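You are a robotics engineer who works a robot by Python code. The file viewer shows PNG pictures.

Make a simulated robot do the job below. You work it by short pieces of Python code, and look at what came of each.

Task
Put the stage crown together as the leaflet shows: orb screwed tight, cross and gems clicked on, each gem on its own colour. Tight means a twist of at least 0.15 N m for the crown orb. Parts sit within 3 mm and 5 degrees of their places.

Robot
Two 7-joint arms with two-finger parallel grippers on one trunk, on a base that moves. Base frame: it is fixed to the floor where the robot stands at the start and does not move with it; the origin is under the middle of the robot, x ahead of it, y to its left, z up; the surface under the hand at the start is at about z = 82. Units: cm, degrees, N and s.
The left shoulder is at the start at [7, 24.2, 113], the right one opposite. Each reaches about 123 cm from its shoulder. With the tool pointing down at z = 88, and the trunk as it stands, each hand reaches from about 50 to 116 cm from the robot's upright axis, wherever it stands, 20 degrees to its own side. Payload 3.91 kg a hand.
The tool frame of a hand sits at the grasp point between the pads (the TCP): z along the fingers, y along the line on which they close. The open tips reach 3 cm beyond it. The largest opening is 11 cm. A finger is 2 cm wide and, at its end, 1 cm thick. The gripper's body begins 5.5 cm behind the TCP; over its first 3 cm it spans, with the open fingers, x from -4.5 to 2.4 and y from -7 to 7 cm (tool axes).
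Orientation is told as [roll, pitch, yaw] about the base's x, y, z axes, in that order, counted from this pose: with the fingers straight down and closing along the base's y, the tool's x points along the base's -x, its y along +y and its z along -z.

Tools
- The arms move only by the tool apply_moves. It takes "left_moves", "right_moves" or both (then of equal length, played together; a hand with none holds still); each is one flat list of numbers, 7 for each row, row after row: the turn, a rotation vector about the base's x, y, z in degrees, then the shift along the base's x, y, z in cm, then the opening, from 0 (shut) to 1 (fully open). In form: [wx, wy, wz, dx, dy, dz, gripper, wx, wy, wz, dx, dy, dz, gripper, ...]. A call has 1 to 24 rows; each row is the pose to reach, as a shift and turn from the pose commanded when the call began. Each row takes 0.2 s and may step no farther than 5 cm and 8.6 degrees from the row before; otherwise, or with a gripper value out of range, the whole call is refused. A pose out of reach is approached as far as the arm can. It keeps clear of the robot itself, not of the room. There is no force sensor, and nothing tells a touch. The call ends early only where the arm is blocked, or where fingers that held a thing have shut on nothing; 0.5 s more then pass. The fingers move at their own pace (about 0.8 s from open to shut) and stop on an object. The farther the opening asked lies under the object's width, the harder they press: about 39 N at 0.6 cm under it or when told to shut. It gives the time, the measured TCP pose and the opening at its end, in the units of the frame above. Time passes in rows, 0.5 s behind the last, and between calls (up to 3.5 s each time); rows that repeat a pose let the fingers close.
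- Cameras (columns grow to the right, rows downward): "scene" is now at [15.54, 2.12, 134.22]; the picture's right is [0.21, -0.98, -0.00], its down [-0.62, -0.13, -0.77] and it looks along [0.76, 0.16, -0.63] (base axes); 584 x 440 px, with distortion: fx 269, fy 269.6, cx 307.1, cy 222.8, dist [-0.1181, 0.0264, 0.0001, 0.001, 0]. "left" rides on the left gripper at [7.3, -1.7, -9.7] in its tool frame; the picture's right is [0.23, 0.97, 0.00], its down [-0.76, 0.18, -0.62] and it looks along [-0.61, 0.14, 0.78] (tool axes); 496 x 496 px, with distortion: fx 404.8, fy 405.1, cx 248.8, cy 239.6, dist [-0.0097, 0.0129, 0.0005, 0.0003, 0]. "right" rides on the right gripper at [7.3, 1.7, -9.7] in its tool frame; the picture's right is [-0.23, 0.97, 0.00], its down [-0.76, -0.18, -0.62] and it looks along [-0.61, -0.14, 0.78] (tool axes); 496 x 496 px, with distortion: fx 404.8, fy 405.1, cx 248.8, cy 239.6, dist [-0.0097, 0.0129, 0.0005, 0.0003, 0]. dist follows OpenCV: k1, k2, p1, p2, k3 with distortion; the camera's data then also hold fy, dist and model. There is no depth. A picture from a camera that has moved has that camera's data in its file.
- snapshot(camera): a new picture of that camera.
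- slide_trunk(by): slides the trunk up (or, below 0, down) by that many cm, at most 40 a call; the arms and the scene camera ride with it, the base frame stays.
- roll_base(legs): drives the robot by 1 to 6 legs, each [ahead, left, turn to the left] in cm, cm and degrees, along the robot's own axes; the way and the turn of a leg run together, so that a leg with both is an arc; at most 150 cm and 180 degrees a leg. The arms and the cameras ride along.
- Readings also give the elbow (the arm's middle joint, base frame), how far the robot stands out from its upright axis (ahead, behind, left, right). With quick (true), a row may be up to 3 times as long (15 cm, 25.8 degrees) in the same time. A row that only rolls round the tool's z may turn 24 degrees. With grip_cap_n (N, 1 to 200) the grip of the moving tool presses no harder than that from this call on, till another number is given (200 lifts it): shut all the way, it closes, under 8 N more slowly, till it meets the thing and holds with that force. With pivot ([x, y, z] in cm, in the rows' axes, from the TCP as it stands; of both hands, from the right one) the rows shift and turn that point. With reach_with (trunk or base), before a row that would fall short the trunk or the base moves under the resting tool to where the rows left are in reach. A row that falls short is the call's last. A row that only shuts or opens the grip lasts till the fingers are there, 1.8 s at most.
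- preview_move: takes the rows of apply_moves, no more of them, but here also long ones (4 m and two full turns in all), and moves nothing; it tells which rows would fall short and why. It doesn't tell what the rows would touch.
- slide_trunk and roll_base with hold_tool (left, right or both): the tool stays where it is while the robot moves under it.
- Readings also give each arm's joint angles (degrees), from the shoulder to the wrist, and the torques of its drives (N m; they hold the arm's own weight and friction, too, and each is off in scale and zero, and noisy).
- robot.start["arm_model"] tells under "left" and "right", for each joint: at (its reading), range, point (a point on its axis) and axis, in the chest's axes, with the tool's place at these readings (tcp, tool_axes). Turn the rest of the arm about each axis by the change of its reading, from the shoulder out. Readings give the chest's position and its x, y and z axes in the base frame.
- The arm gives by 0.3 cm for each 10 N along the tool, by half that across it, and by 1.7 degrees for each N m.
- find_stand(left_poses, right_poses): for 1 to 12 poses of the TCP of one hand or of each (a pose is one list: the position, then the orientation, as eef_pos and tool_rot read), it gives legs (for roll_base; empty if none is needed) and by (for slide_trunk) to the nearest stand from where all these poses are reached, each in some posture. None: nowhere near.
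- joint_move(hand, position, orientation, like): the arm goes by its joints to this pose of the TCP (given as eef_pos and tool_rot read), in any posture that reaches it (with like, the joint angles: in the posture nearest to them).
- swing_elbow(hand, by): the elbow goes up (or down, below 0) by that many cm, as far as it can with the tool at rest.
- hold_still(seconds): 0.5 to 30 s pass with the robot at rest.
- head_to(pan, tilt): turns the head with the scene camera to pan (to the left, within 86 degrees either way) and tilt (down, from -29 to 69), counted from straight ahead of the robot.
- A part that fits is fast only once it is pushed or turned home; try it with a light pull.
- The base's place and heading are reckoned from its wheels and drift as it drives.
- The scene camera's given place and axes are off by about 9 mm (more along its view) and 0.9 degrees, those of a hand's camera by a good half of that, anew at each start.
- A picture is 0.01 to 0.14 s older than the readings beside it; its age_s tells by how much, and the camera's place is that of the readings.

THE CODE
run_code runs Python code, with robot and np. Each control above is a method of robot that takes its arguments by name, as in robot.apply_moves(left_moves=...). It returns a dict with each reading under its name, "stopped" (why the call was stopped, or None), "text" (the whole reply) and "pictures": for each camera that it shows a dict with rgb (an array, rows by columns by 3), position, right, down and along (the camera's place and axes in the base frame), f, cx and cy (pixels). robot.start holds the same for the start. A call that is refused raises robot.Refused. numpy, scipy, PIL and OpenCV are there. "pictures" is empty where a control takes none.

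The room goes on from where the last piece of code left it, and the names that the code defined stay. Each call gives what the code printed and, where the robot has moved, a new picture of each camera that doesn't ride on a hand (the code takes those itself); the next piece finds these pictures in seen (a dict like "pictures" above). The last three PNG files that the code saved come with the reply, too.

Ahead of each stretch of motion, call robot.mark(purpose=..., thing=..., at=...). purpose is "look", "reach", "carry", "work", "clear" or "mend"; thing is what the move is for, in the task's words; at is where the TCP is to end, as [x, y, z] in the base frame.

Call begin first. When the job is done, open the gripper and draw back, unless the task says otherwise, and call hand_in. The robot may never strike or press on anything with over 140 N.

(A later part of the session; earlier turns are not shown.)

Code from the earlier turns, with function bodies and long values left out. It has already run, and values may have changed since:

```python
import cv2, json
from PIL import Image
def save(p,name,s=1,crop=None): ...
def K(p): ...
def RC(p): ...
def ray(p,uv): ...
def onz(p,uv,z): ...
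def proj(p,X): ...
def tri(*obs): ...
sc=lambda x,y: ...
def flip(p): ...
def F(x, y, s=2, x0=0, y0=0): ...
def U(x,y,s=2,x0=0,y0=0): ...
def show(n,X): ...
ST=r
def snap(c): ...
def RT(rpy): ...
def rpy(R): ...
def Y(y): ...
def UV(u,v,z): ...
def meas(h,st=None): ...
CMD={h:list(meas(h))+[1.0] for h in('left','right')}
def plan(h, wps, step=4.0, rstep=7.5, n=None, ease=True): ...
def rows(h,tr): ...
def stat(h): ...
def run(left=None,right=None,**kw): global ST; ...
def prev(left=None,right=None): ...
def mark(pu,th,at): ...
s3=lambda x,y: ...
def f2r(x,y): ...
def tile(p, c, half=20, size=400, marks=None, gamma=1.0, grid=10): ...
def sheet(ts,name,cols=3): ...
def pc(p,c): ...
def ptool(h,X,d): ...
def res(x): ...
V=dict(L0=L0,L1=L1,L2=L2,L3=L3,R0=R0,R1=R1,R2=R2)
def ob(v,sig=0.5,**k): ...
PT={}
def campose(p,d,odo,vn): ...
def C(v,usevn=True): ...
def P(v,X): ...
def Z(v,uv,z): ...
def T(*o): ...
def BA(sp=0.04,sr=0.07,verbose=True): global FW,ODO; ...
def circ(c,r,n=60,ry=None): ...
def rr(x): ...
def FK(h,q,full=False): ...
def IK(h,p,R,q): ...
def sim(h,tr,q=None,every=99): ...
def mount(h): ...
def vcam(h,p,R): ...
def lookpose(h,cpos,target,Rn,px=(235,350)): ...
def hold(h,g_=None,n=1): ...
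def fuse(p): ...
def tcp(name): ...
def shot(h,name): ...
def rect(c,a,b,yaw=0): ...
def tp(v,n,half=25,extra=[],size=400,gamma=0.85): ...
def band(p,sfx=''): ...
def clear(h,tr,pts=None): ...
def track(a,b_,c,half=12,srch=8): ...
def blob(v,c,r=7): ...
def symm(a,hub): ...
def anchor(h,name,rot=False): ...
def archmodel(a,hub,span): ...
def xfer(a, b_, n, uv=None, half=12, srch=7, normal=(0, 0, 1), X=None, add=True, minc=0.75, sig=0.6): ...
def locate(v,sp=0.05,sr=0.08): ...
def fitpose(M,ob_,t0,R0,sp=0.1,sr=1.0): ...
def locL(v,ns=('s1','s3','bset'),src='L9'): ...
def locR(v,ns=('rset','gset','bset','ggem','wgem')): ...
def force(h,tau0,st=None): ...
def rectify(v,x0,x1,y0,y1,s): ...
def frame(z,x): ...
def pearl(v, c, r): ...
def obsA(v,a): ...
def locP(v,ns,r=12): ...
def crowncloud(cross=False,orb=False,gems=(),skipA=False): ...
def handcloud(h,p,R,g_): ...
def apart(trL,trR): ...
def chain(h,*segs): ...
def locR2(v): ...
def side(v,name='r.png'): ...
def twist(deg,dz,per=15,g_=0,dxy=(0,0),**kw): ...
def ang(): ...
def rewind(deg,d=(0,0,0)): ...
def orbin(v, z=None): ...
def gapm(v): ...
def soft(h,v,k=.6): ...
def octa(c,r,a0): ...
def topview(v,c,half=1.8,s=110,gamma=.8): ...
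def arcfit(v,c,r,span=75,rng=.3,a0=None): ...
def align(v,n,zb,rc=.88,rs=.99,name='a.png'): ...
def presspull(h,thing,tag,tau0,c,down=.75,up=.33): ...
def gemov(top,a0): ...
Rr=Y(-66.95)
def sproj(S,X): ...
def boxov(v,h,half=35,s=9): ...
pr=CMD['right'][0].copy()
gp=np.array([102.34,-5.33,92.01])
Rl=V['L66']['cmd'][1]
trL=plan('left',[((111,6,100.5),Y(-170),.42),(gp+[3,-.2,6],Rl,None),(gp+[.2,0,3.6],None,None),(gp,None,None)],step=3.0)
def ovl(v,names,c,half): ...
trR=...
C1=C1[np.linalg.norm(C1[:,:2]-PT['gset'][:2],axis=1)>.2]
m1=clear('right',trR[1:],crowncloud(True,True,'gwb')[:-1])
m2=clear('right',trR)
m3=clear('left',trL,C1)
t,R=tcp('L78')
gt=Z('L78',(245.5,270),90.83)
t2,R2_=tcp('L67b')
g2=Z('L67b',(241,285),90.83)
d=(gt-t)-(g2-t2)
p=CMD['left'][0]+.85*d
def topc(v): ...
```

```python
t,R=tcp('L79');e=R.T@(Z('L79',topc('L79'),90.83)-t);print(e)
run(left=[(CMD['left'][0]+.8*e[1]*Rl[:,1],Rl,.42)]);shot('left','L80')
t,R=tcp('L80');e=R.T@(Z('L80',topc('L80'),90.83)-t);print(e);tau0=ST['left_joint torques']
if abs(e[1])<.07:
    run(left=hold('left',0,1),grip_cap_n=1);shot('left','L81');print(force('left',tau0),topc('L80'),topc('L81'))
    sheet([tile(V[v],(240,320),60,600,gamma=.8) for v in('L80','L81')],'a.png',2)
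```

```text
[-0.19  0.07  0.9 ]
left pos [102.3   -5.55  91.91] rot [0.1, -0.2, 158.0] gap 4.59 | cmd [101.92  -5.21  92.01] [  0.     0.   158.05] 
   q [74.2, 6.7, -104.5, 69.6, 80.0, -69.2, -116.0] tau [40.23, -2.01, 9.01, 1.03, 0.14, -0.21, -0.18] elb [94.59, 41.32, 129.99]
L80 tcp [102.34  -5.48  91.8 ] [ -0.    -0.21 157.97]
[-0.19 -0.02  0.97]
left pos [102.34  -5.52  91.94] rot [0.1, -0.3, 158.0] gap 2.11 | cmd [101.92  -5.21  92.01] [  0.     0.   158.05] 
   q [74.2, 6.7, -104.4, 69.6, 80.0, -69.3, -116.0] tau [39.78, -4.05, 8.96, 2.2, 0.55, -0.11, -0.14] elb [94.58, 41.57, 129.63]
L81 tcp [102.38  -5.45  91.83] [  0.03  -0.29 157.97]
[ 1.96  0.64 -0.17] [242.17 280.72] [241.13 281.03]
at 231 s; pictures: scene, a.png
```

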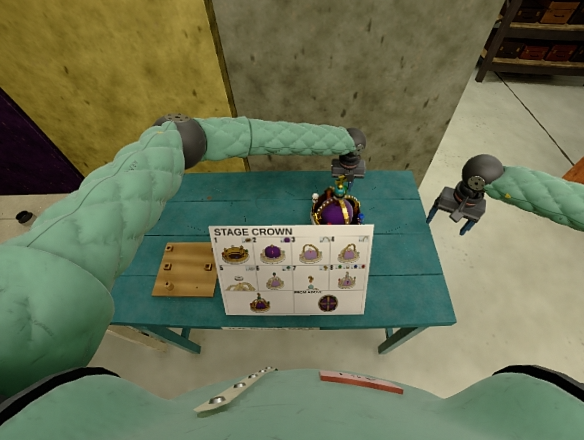

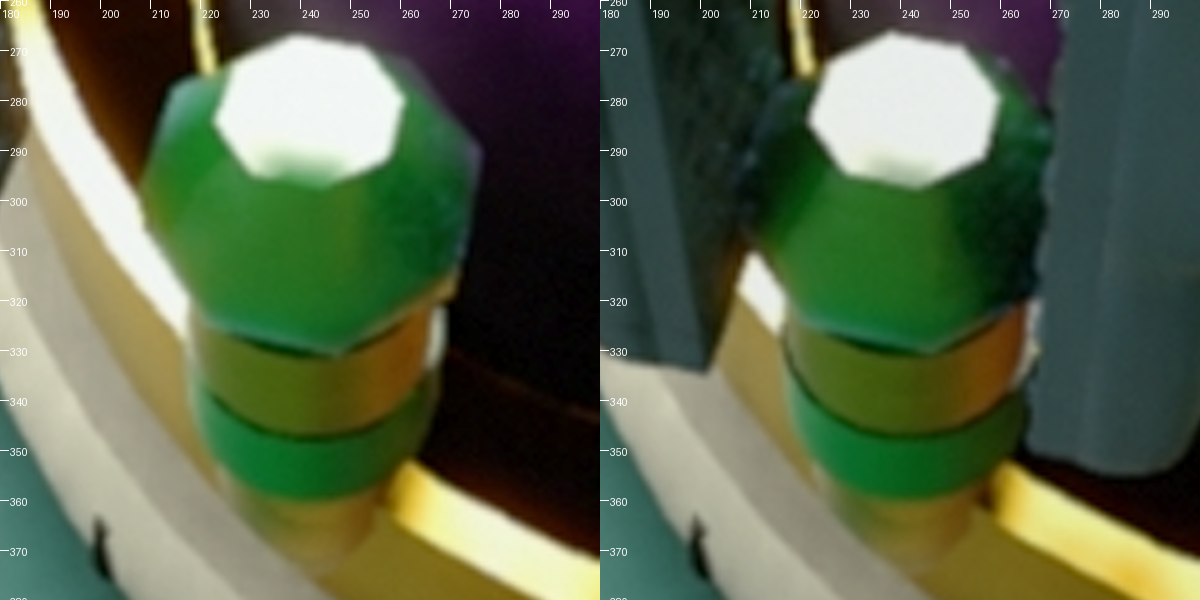

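```python
p1=CMD['left'][0].copy()
mark('work','green gem',tcp('L81')[0]+[0,0,.2])
for i,ds in enumerate([(.12,.24,.33),(.42,),(.5,),(.58,),(.66,)]):
    run(left=[(p1+[0,0,d],Rl,0) for d in ds]);v='L82'+'abcdef'[i];shot('left',v)
    g=track('L81',v,(241,335),16)[0];s=track('L81',v,(239,361),9)[0];print('>>',ds[-1],force('left',tau0),'gem',g,topc(v)-topc('L81'),'setting',s)
    if s[1]>.7:break
sheet([tile(V[w],(240,330),45,600,gamma=.8) for w in('L81',v)],'a.png',2)
```

```text
left pos [102.1   -5.48  92.13] rot [0.1, -0.3, 157.9] gap 2.12 | cmd [101.92  -5.21  92.34] [  0.     0.   158.05] 
   q [74.3, 6.8, -104.4, 70.0, 80.0, -69.4, -115.8] tau [41.28, -4.79, 10.29, 2.22, 0.58, -0.11, -0.15] elb [94.4, 41.71, 129.7]
L82a tcp [102.12  -5.48  92.05] [ -0.01  -0.28 157.93]
>> 0.33 [ 2.02  0.83 -2.52] gem [-0.69  5.57] [-0.9  5.5] setting [-0.1   4.81]
at 231 s; pictures: scene, a.png
```

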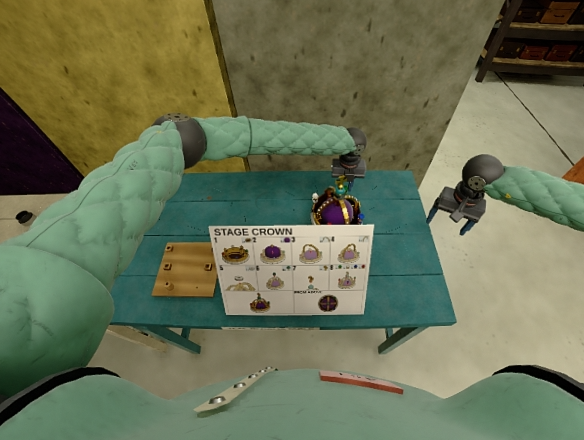

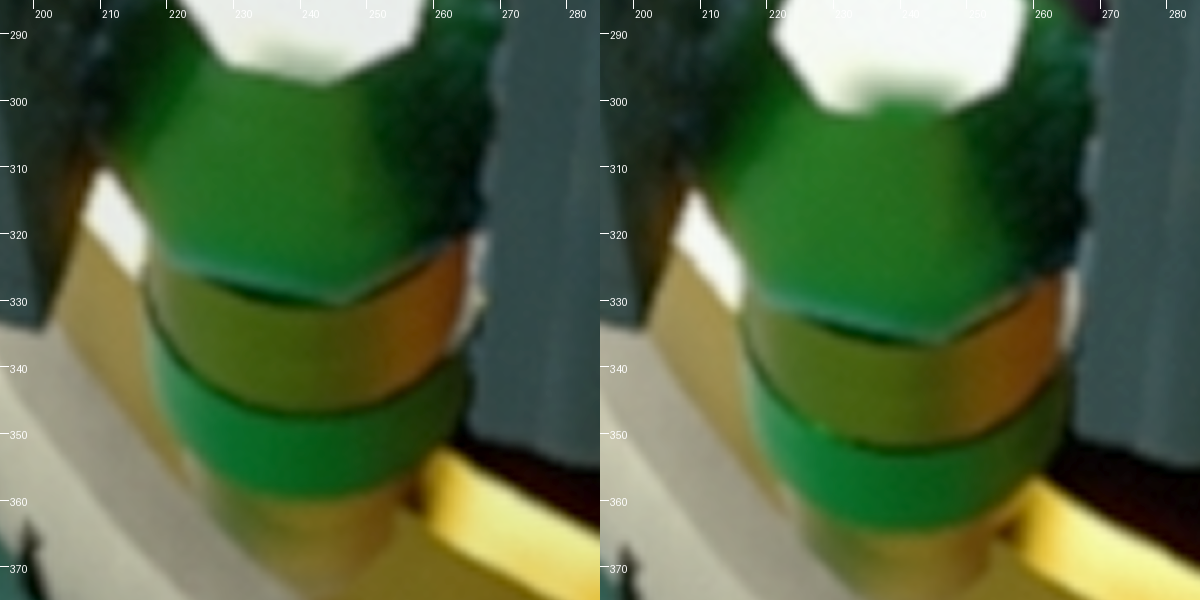

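```python
pl=CMD['left'][0].copy()
end=np.array([108,28,108])
mark('clear','green gem',end)
run(left=hold('left',.4,1));shot('left','L83')
assert ST['left_finger_gap']>3.8
t1=plan('left',[(pl+[.4,-.1,3.4],None,None),(pl+[3.5,-.3,7],None,None),((109.5,1,106),Y(178),.7)],step=3.5)
sv=list(CMD['left']);CMD['left']=list(t1[-1]);t2=plan('left',[((111,13,108),Y(-160),.8),(end,Y(-140),None)]);CMD['left']=sv
CA=crowncloud(True,True,'gwbr')[:-1]
m=[clear('left',t1[:2],C1),clear('left',t1[2:]+t2,CA),clear('left',t1+t2)];prev(left=t1+t2)
assert np.min(m)>.8
run(left=t1,grip_cap_n=200);shot('left','L84')
run(left=t2);shot('left','L85')
V['S13']=snap('scene')
sheet([Image.fromarray(flip(V[v])) for v in('L83','L84','L85')],'a.png',3)
sheet([Image.fromarray(V[v]['rgb'][160:320,200:400]).resize((800,640),Image.BICUBIC) for v in('S9','S13')],'b.png',2)
```

```text
left pos [102.09  -5.52  92.15] rot [0.1, -0.3, 157.9] gap 4.41 | cmd [101.92  -5.21  92.34] [  0.     0.   158.05] 
   q [74.3, 6.8, -104.3, 70.0, 80.1, -69.6, -115.8] tau [39.72, -2.72, 9.06, 0.46, 0.3, -0.14, -0.29] elb [94.4, 41.71, 129.7]
L83 tcp [102.13  -5.48  92.08] [  0.02  -0.31 157.9 ]
left clear fingers/body/cam/wrist/fore/upper [ 1.14  2.58 12.74  5.39  5.23 37.48] q [  77.    8. -103.   71.   82.  -72. -117.]
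left clear fingers/body/cam/wrist/fore/upper [ 4.85  5.89 16.52 11.02 10.88 39.11] q [  83.   44. -101.  102.   82.  -76.  -61.]
left clear fingers/body/cam/wrist/fore/upper [18.03 16.09 25.66 23.42 13.49 14.27] q [  83.   44. -101.  102.   82.  -76.  -61.]
every row is in reach
left pos [109.5    0.67 105.68] rot [0.0, -0.2, 177.9] gap 7.72 | cmd [109.5   1.  106. ] [  0.   0. 178.] 
   q [82.4, 15.5, -100.1, 76.8, 85.3, -76.1, -100.3] tau [41.74, 1.45, 10.36, -0.19, 0.14, -0.22, -0.17] elb [97.95, 49.19, 137.64]
L84 tcp [109.53   0.7  105.66] [  0.01  -0.19 177.87]
left pos [108.11  27.81 107.58] rot [0.1, -0.2, -140.0] gap 8.94 | cmd [108.  28. 108.] [   0.    0. -140.] 
   q [83.6, 43.9, -101.1, 103.2, 81.5, -75.5, -59.8] tau [33.64, 3.72, 10.81, 0.39, 0.25, -0.22, -0.27] elb [95.17, 75.22, 139.81]
L85 tcp [108.09  27.81 107.58] [   0.1    -0.19 -139.96]
at 237 s; pictures: scene, a.png, b.png
```

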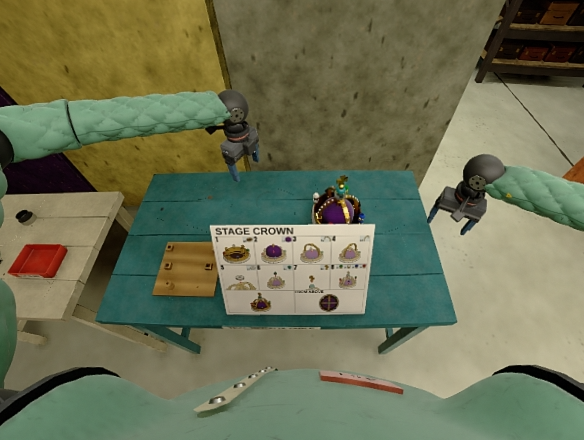

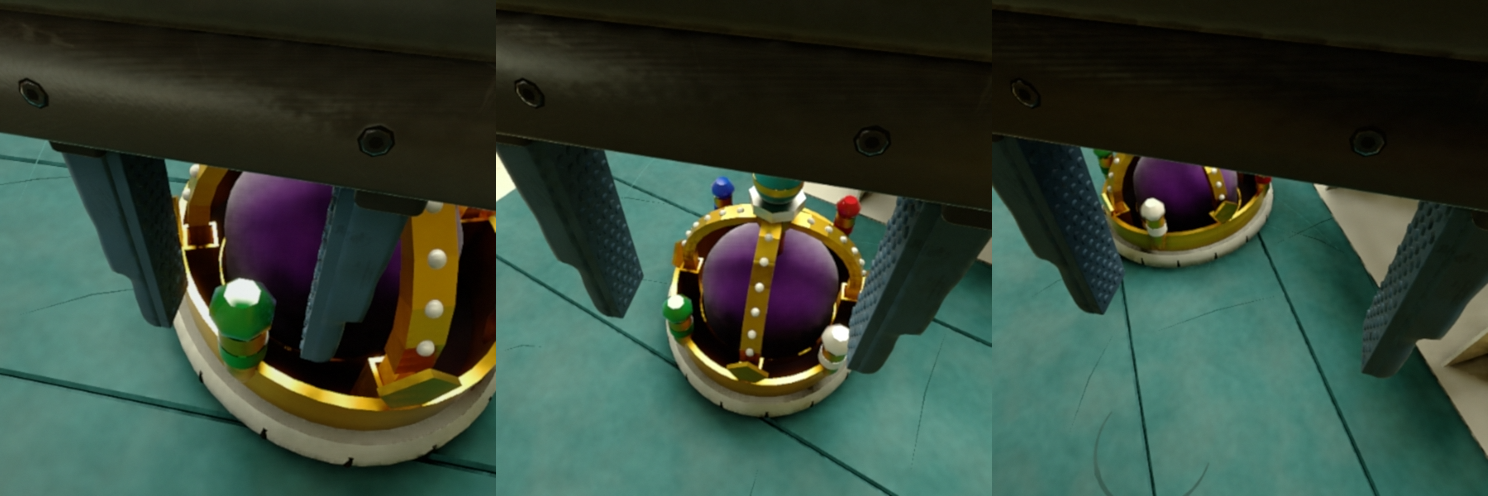

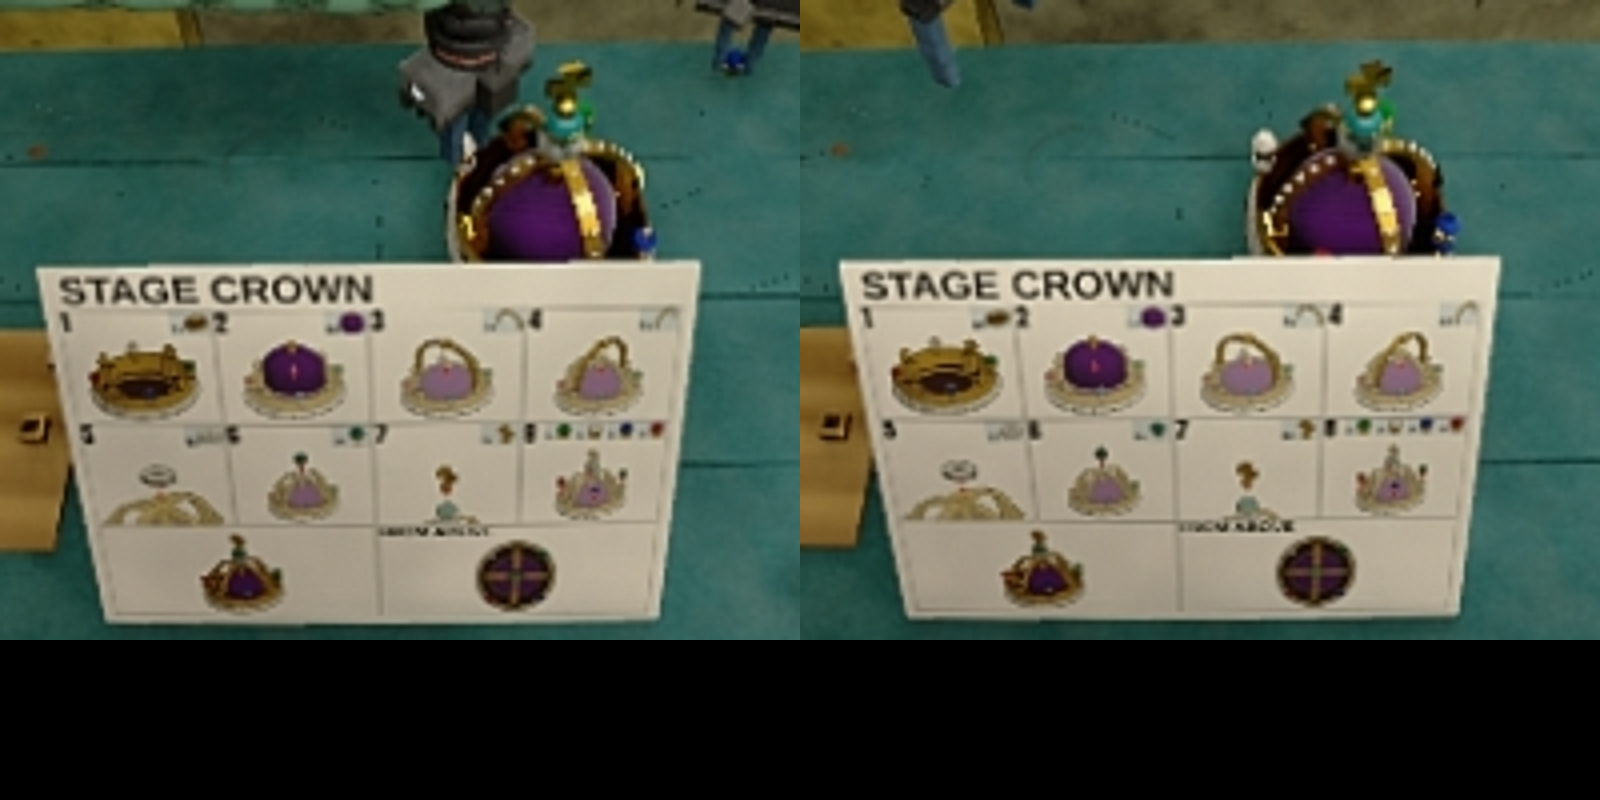

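```python
ex=[P('L84',PT[n]*[1,1,0]+[0,0,90.83])[0] for n in('wset','gset','bset','rset')]+[P('L84',PT[n])[0] for n in('BL1','BL2','BL3','BL4','BL5','AL1','AL2','AL3','AR1','AR2','AR3','AR4')]
sheet([tile(V['L84'],(272,290),130,1100,ex,gamma=.8)],'a.png',1)
```

```text
at 237 s; pictures: a.png
```

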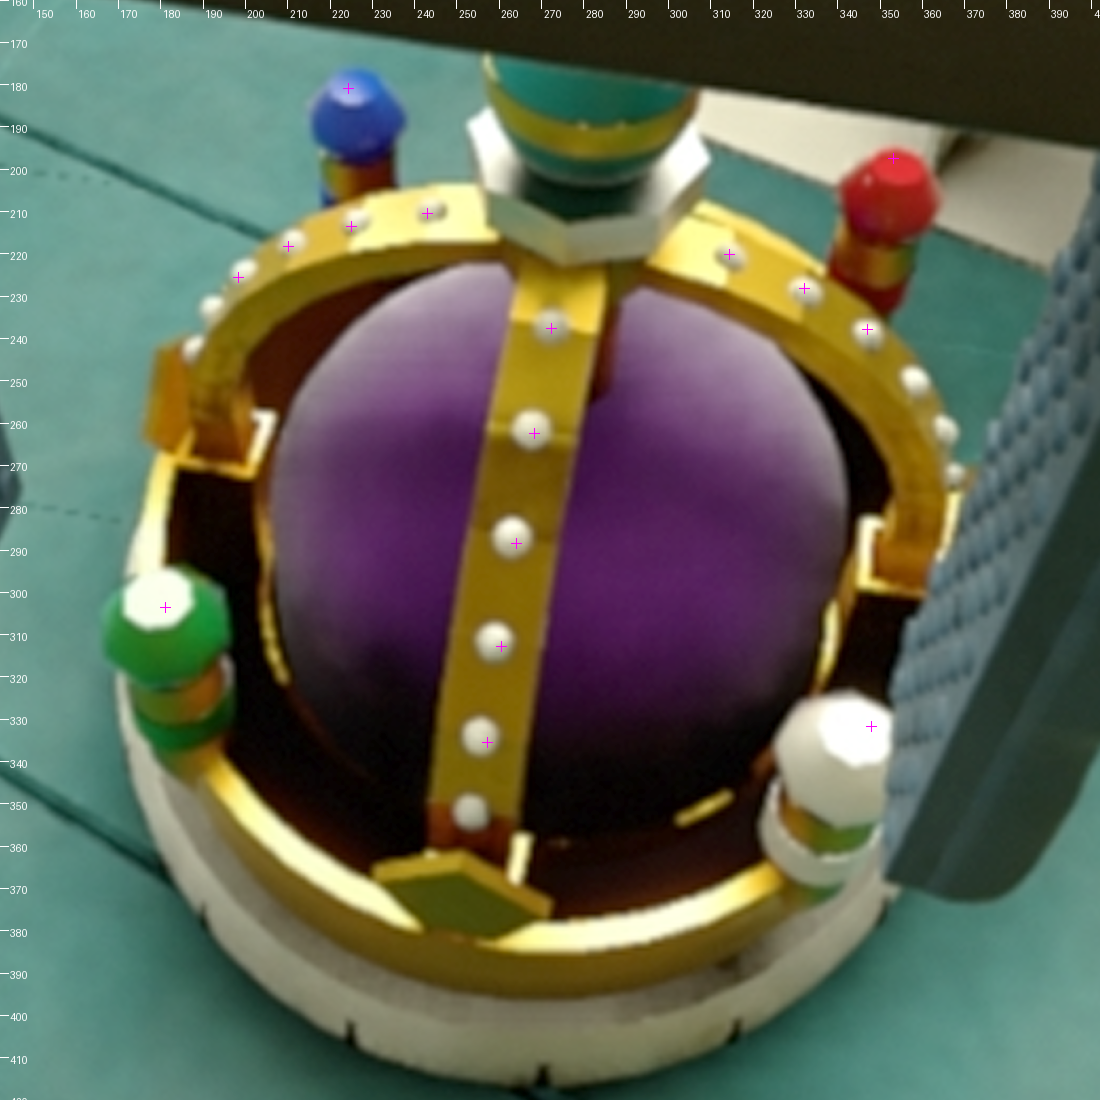

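Request:
hand_in()

```text
Handed in.
```

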